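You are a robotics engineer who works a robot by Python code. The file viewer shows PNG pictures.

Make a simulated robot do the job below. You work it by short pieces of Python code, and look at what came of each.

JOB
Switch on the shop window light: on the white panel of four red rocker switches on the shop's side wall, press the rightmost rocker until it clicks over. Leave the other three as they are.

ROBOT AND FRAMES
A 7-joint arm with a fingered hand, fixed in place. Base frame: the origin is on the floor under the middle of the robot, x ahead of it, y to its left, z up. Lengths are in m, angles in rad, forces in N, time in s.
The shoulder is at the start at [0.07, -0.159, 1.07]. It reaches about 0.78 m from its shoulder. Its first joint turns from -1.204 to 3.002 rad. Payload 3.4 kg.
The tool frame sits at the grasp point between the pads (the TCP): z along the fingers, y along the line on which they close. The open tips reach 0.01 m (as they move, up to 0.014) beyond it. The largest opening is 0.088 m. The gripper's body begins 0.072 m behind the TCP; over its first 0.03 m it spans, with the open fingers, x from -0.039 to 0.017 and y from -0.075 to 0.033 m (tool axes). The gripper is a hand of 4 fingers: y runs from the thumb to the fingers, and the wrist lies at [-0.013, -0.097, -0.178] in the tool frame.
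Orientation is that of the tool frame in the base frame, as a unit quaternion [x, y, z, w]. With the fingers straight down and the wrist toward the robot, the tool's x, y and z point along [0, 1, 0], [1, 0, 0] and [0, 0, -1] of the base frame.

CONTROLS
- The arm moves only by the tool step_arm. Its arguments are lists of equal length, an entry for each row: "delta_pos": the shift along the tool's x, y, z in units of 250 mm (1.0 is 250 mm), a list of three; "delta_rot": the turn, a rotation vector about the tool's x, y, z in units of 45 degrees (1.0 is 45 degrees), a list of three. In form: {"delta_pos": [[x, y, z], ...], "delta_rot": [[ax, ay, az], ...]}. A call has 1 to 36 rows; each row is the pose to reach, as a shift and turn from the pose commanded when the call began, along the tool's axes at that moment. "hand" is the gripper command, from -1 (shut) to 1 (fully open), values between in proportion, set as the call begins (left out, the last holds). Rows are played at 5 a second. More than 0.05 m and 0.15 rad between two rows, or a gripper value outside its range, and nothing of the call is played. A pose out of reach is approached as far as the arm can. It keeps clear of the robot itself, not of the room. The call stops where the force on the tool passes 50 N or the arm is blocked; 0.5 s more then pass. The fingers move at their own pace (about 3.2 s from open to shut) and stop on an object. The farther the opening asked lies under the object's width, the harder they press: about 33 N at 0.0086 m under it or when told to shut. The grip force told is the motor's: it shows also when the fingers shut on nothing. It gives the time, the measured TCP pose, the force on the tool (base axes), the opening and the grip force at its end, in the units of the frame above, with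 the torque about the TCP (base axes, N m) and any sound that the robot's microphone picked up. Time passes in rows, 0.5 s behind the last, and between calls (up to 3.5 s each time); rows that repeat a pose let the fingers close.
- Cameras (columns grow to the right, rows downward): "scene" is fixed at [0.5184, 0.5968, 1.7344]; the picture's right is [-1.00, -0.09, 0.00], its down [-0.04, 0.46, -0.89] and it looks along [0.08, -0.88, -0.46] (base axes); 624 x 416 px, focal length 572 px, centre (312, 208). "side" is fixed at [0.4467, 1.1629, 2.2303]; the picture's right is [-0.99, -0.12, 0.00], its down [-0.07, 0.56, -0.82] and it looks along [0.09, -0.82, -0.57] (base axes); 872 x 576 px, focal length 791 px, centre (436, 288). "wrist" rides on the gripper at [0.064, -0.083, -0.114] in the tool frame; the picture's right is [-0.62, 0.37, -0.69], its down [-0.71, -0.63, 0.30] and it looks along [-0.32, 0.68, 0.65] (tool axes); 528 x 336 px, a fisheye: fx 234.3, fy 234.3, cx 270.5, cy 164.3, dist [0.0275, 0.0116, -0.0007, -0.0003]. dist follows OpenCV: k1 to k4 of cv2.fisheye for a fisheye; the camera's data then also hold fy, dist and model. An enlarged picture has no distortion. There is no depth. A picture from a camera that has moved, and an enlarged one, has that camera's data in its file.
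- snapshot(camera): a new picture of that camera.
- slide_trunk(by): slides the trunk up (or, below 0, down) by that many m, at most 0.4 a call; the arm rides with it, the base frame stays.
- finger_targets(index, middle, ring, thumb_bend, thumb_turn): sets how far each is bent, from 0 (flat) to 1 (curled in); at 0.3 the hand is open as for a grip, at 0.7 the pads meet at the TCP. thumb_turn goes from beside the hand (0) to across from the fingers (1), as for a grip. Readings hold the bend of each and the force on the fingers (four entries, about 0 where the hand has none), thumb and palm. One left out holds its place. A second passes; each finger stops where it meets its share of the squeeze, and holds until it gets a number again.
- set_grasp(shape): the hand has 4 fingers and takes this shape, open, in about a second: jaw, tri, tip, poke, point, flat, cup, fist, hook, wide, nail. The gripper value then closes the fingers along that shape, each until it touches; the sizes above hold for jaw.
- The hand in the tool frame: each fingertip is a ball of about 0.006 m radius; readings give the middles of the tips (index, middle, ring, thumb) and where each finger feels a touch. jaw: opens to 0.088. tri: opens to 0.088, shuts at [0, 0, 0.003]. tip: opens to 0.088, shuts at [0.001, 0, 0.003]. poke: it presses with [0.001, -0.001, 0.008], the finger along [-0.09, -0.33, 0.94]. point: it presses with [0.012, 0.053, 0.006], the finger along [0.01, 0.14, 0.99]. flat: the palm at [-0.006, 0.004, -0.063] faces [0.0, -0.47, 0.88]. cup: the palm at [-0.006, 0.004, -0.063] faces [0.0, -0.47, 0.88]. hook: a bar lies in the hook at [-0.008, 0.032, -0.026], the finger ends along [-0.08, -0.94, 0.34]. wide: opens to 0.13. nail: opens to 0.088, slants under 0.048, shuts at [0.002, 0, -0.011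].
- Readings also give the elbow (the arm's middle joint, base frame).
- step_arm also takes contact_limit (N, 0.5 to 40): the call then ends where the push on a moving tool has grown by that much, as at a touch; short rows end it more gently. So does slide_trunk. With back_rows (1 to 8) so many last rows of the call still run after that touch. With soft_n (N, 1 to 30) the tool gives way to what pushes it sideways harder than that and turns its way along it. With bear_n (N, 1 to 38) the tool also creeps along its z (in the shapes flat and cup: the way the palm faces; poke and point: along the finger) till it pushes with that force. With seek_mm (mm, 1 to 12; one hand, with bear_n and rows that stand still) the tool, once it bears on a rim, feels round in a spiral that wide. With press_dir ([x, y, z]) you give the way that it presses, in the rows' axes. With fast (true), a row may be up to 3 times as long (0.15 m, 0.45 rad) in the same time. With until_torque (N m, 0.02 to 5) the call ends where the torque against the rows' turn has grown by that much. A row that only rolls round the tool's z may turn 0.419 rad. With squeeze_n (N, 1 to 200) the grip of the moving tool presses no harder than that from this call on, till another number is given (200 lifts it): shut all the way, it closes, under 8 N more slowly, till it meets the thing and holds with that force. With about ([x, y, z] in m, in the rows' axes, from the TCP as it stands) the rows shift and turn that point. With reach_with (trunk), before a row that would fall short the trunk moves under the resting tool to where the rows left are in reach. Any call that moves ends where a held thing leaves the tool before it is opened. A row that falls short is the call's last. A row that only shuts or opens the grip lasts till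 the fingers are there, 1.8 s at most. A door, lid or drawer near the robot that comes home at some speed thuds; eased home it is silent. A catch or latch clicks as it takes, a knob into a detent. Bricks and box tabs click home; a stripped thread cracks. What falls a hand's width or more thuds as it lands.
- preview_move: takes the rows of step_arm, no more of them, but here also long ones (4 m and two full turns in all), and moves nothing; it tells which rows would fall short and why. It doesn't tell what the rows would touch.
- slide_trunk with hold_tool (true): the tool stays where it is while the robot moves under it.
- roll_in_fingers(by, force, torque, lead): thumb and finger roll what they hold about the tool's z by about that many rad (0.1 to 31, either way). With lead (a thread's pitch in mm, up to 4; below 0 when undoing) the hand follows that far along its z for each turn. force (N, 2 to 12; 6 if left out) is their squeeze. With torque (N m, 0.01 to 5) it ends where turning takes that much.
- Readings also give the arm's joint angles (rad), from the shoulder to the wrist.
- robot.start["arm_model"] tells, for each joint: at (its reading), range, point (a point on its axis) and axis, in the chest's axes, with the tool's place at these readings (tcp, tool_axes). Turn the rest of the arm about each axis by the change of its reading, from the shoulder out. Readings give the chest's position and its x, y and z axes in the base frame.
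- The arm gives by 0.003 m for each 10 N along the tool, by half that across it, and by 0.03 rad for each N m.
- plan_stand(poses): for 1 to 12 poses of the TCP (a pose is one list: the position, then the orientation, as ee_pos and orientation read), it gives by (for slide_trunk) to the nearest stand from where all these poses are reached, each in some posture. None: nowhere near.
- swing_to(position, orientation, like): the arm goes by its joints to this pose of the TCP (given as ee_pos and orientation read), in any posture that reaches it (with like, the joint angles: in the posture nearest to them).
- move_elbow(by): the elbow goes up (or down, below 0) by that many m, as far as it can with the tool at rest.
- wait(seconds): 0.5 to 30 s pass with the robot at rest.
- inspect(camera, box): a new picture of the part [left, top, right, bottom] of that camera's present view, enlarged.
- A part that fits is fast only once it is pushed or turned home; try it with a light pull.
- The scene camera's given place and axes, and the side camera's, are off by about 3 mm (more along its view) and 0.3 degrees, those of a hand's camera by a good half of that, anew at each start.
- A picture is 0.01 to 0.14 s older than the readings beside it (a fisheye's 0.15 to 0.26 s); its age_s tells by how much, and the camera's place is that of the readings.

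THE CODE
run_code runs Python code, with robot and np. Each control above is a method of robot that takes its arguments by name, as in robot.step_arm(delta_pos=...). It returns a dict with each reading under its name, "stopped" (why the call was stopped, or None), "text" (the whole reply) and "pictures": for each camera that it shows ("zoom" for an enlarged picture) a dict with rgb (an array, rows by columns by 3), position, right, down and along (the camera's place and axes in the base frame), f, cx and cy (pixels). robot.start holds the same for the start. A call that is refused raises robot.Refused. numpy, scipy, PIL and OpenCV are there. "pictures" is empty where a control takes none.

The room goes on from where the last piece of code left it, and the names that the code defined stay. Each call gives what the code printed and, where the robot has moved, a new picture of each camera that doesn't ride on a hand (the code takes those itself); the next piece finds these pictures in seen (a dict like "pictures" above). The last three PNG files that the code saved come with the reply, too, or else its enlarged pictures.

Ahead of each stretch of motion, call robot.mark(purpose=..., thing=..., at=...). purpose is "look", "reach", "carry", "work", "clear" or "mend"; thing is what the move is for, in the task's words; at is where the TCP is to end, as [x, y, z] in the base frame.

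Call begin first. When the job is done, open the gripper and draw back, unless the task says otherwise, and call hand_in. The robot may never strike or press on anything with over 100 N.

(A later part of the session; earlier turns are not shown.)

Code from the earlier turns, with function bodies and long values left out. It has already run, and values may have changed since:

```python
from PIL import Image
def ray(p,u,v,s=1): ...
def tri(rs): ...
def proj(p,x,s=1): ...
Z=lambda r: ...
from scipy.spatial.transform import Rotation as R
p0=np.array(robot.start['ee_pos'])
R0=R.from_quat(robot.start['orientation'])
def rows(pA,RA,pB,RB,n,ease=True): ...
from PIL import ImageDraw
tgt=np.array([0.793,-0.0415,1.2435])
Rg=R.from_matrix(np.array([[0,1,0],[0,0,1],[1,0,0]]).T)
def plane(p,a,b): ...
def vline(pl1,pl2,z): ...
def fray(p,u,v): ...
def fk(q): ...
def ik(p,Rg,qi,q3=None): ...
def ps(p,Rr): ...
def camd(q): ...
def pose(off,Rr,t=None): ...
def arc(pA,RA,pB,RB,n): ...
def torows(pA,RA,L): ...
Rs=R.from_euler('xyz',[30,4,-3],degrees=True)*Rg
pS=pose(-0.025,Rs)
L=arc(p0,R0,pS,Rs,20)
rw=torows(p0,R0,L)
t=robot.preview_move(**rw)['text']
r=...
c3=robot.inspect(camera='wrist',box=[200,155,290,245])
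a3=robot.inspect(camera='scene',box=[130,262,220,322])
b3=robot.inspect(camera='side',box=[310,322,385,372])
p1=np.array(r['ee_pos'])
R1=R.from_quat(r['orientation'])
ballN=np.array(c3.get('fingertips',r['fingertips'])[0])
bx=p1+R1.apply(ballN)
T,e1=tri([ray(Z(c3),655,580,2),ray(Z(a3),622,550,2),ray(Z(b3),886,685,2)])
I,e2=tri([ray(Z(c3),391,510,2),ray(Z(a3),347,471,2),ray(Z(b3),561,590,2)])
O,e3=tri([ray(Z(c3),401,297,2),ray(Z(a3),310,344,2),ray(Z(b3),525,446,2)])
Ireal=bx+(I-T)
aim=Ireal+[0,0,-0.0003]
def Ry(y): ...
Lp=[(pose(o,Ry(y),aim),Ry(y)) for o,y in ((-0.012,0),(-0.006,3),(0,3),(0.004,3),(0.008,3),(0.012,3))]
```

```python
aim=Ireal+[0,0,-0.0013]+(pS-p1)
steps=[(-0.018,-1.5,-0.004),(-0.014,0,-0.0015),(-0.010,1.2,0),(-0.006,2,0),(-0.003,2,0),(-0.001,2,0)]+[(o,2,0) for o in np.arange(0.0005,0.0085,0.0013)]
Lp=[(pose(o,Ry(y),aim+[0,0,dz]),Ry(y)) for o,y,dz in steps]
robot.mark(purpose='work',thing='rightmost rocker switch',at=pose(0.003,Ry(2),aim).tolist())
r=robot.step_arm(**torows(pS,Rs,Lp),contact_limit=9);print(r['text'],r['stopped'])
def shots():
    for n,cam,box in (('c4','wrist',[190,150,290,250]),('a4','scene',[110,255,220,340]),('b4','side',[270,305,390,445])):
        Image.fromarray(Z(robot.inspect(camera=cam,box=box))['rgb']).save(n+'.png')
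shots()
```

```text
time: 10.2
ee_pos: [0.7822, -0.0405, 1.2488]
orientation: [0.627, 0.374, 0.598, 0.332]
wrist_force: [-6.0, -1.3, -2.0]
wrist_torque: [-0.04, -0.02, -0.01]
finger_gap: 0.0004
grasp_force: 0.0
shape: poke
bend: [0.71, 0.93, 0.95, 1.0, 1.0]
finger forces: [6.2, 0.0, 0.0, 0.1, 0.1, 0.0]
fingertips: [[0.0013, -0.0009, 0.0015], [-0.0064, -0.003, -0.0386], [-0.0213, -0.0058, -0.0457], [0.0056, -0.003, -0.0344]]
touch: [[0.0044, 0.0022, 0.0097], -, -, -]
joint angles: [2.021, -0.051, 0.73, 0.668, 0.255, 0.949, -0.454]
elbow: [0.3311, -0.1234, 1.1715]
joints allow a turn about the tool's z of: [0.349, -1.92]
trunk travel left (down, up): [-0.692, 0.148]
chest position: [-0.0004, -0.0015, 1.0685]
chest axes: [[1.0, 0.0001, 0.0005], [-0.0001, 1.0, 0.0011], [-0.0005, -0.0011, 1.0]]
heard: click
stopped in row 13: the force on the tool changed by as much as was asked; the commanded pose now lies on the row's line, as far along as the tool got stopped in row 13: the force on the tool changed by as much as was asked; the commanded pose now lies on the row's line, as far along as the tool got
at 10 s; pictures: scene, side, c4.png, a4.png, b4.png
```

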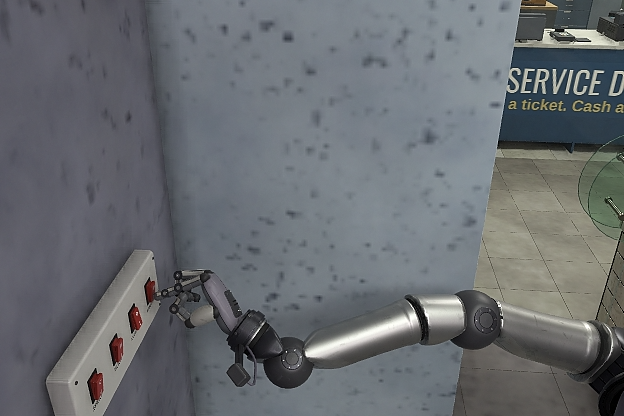

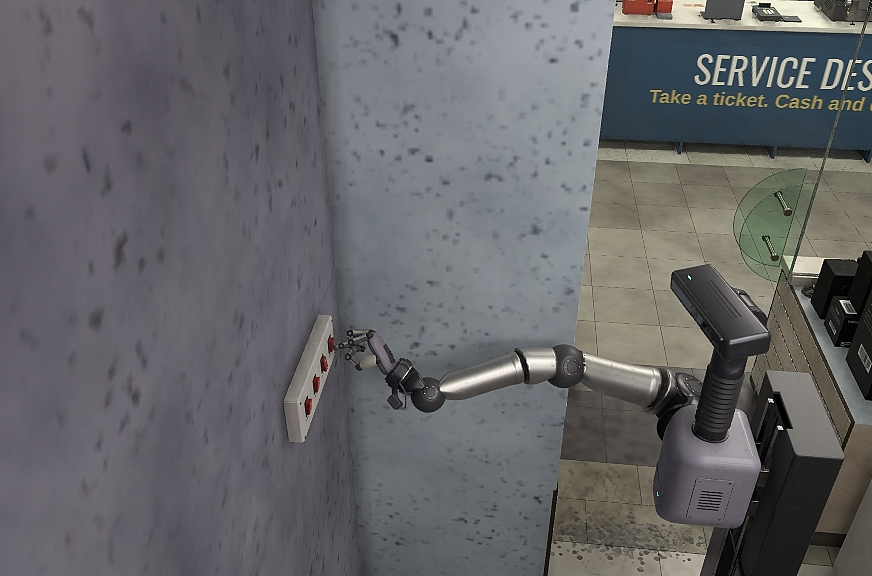

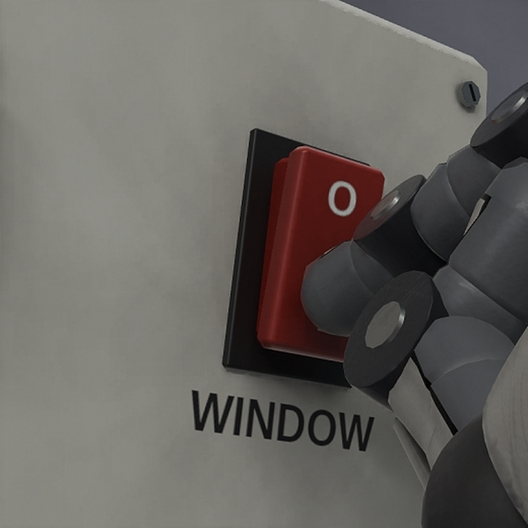

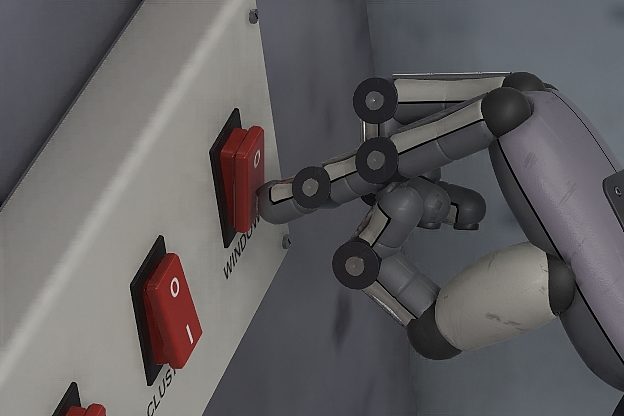

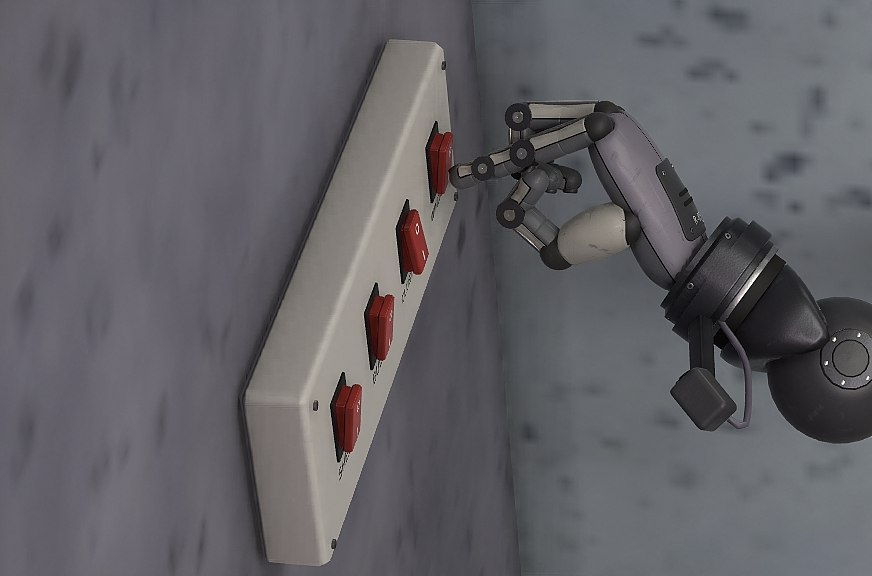

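```python
p2=np.array(r['ee_pos']);R2=Ry(2)
pE=np.array([0.665,0.01,1.30]);RE=R.from_euler('xyz',[30,28,-16],degrees=True)*Rg
n=10;dr=(R2.inv()*RE).as_rotvec();Lr=[]
for t in np.arange(1,n+1)/n:
    s=t-np.sin(2*np.pi*t)/(2*np.pi)*0.6
    Lr.append((p2+(pE-p2)*np.array([s,s**1.8,s**1.8]),R2*R.from_rotvec(dr*s)))
q=np.array(r['joint angles']);worst=[];exp=[]
for p,Rr in Lr:
    q,e=ik(p,Rr,q);pts=fk(q)[2];u=pts[5]-pts[1];u/=np.linalg.norm(u);cc=pts[1]+u*((pts[3]-pts[1])@u);rad=np.linalg.norm(pts[3]-cc)
    worst.append(cc[1]-rad*np.sqrt(1-u[1]**2));exp.append(pts[3][1]);print(p.round(3),pts[3].round(3),round(worst[-1],3))
rw=torows(p2,R2,Lr);t=robot.preview_move(**rw)['text'];print(t)
if t.startswith('every row') and min(worst)>-0.205 and min(exp)>-0.17:
    robot.mark(purpose='clear',thing='rightmost rocker switch',at=pE.tolist())
    r3=robot.step_arm(**rw);print(r3['text'],r3['stopped'])
    if r3['stopped'] is None:
        print(robot.set_grasp(shape='jaw')['text'])
    for n_,cam,box in (('a5','scene',[30,235,210,416]),('b5','side',[255,305,375,450])):
        Image.fromarray(Z(robot.inspect(camera=cam,box=box))['rgb']).save(n_+'.png')
```

```text
[ 0.777 -0.04   1.249] [ 0.326 -0.133  1.183] -0.16
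[ 0.769 -0.04   1.25 ] [ 0.322 -0.137  1.194] -0.167
[ 0.758 -0.037  1.252] [ 0.315 -0.141  1.207] -0.173
[ 0.742 -0.033  1.256] [ 0.307 -0.142  1.221] -0.175
[ 0.724 -0.026  1.264] [ 0.298 -0.139  1.234] -0.171
[ 0.705 -0.017  1.273] [ 0.29  -0.132  1.244] -0.161
[ 0.69  -0.007  1.282] [ 0.284 -0.123  1.25 ] -0.148
[6.78e-01 1.00e-03 1.29e+00] [ 0.279 -0.113  1.252] -0.135
[0.67  0.006 1.296] [ 0.277 -0.105  1.253] -0.124
[0.665 0.01  1.3  ] [ 0.275 -0.099  1.254] -0.117
every row is in reach
fingertips at the last pose, as now bent (base frame): [[0.671, 0.012, 1.297], [0.632, 0.016, 1.311], [0.619, 0.009, 1.306], [0.642, 0.024, 1.314]]
time: 12.7
ee_pos: [0.6682, 0.0117, 1.2985]
orientation: [0.796, 0.32, 0.404, 0.318]
wrist_force: [0.3, 0.0, -0.4]
wrist_torque: [0.02, 0.0, 0.01]
finger_gap: 0.0004
grasp_force: 0.0
shape: poke
bend: [0.71, 0.93, 0.95, 1.0, 1.0]
finger forces: [0.0, 0.0, 0.0, 0.0, 0.0, 0.0]
fingertips: [[0.0023, -0.0001, 0.0028], [-0.0064, -0.003, -0.0386], [-0.0213, -0.0058, -0.0457], [0.0055, -0.0025, -0.0345]]
joint angles: [2.351, -0.147, 0.986, 0.853, 0.932, 1.388, -1.197]
elbow: [0.2758, -0.0907, 1.2524]
joints allow a turn about the tool's z of: [0.175, -1.396]
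trunk travel left (down, up): [-0.692, 0.148]
chest position: [0.0014, 0.0001, 1.069]
chest axes: [[1.0, 0.0, -0.0007], [0.0, 1.0, 0.0], [0.0007, 0.0, 1.0]] None
time: 13.6
ee_pos: [0.6686, 0.0114, 1.2985]
orientation: [0.795, 0.32, 0.406, 0.318]
wrist_force: [0.0, 0.6, -0.4]
wrist_torque: [0.0, -0.01, 0.0]
finger_gap: 0.081
grasp_force: 0.0
shape: jaw
bend: [0.31, 0.35, 0.38, 0.34, 0.98]
finger forces: [0.0, 0.0, 0.0, 0.0, 0.0, 0.0]
fingertips: [[0.0041, 0.0472, 0.0031], [-0.0097, 0.0437, 0.0038], [-0.0232, 0.0424, 0.0008], [0.0, -0.0483, 0.0018]]
joint angles: [2.351, -0.147, 0.986, 0.853, 0.932, 1.388, -1.194]
elbow: [0.2758, -0.0907, 1.2524]
trunk travel left (down, up): [-0.692, 0.148]
chest position: [0.0016, -0.0001, 1.069]
chest axes: [[1.0, 0.0, -0.0008], [0.0, 1.0, 0.0003], [0.0008, -0.0003, 1.0]]
at 14 s; pictures: scene, side, a5.png, b5.png
```

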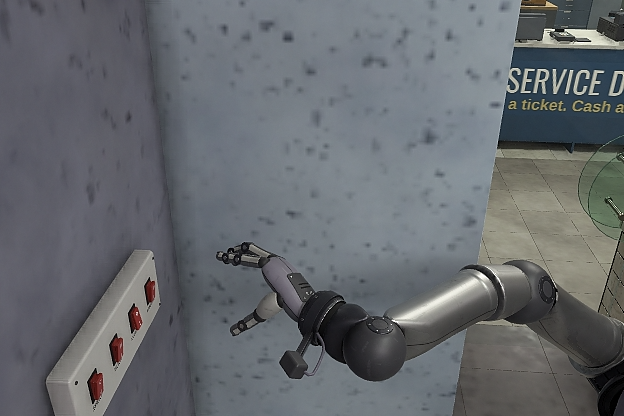

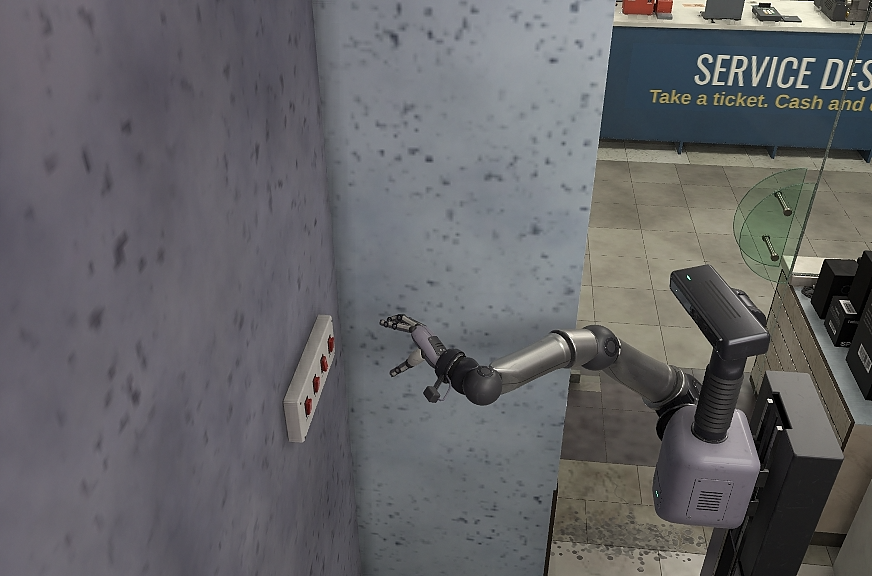

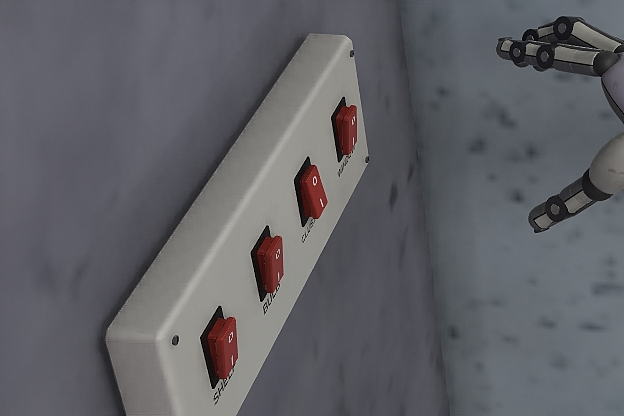

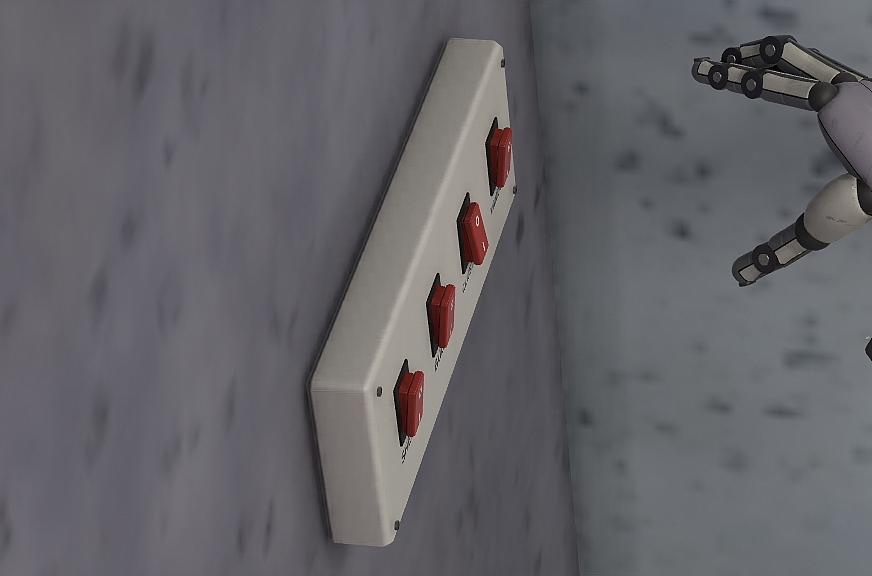

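Request:
hand_in()

```text
Handed in.
```

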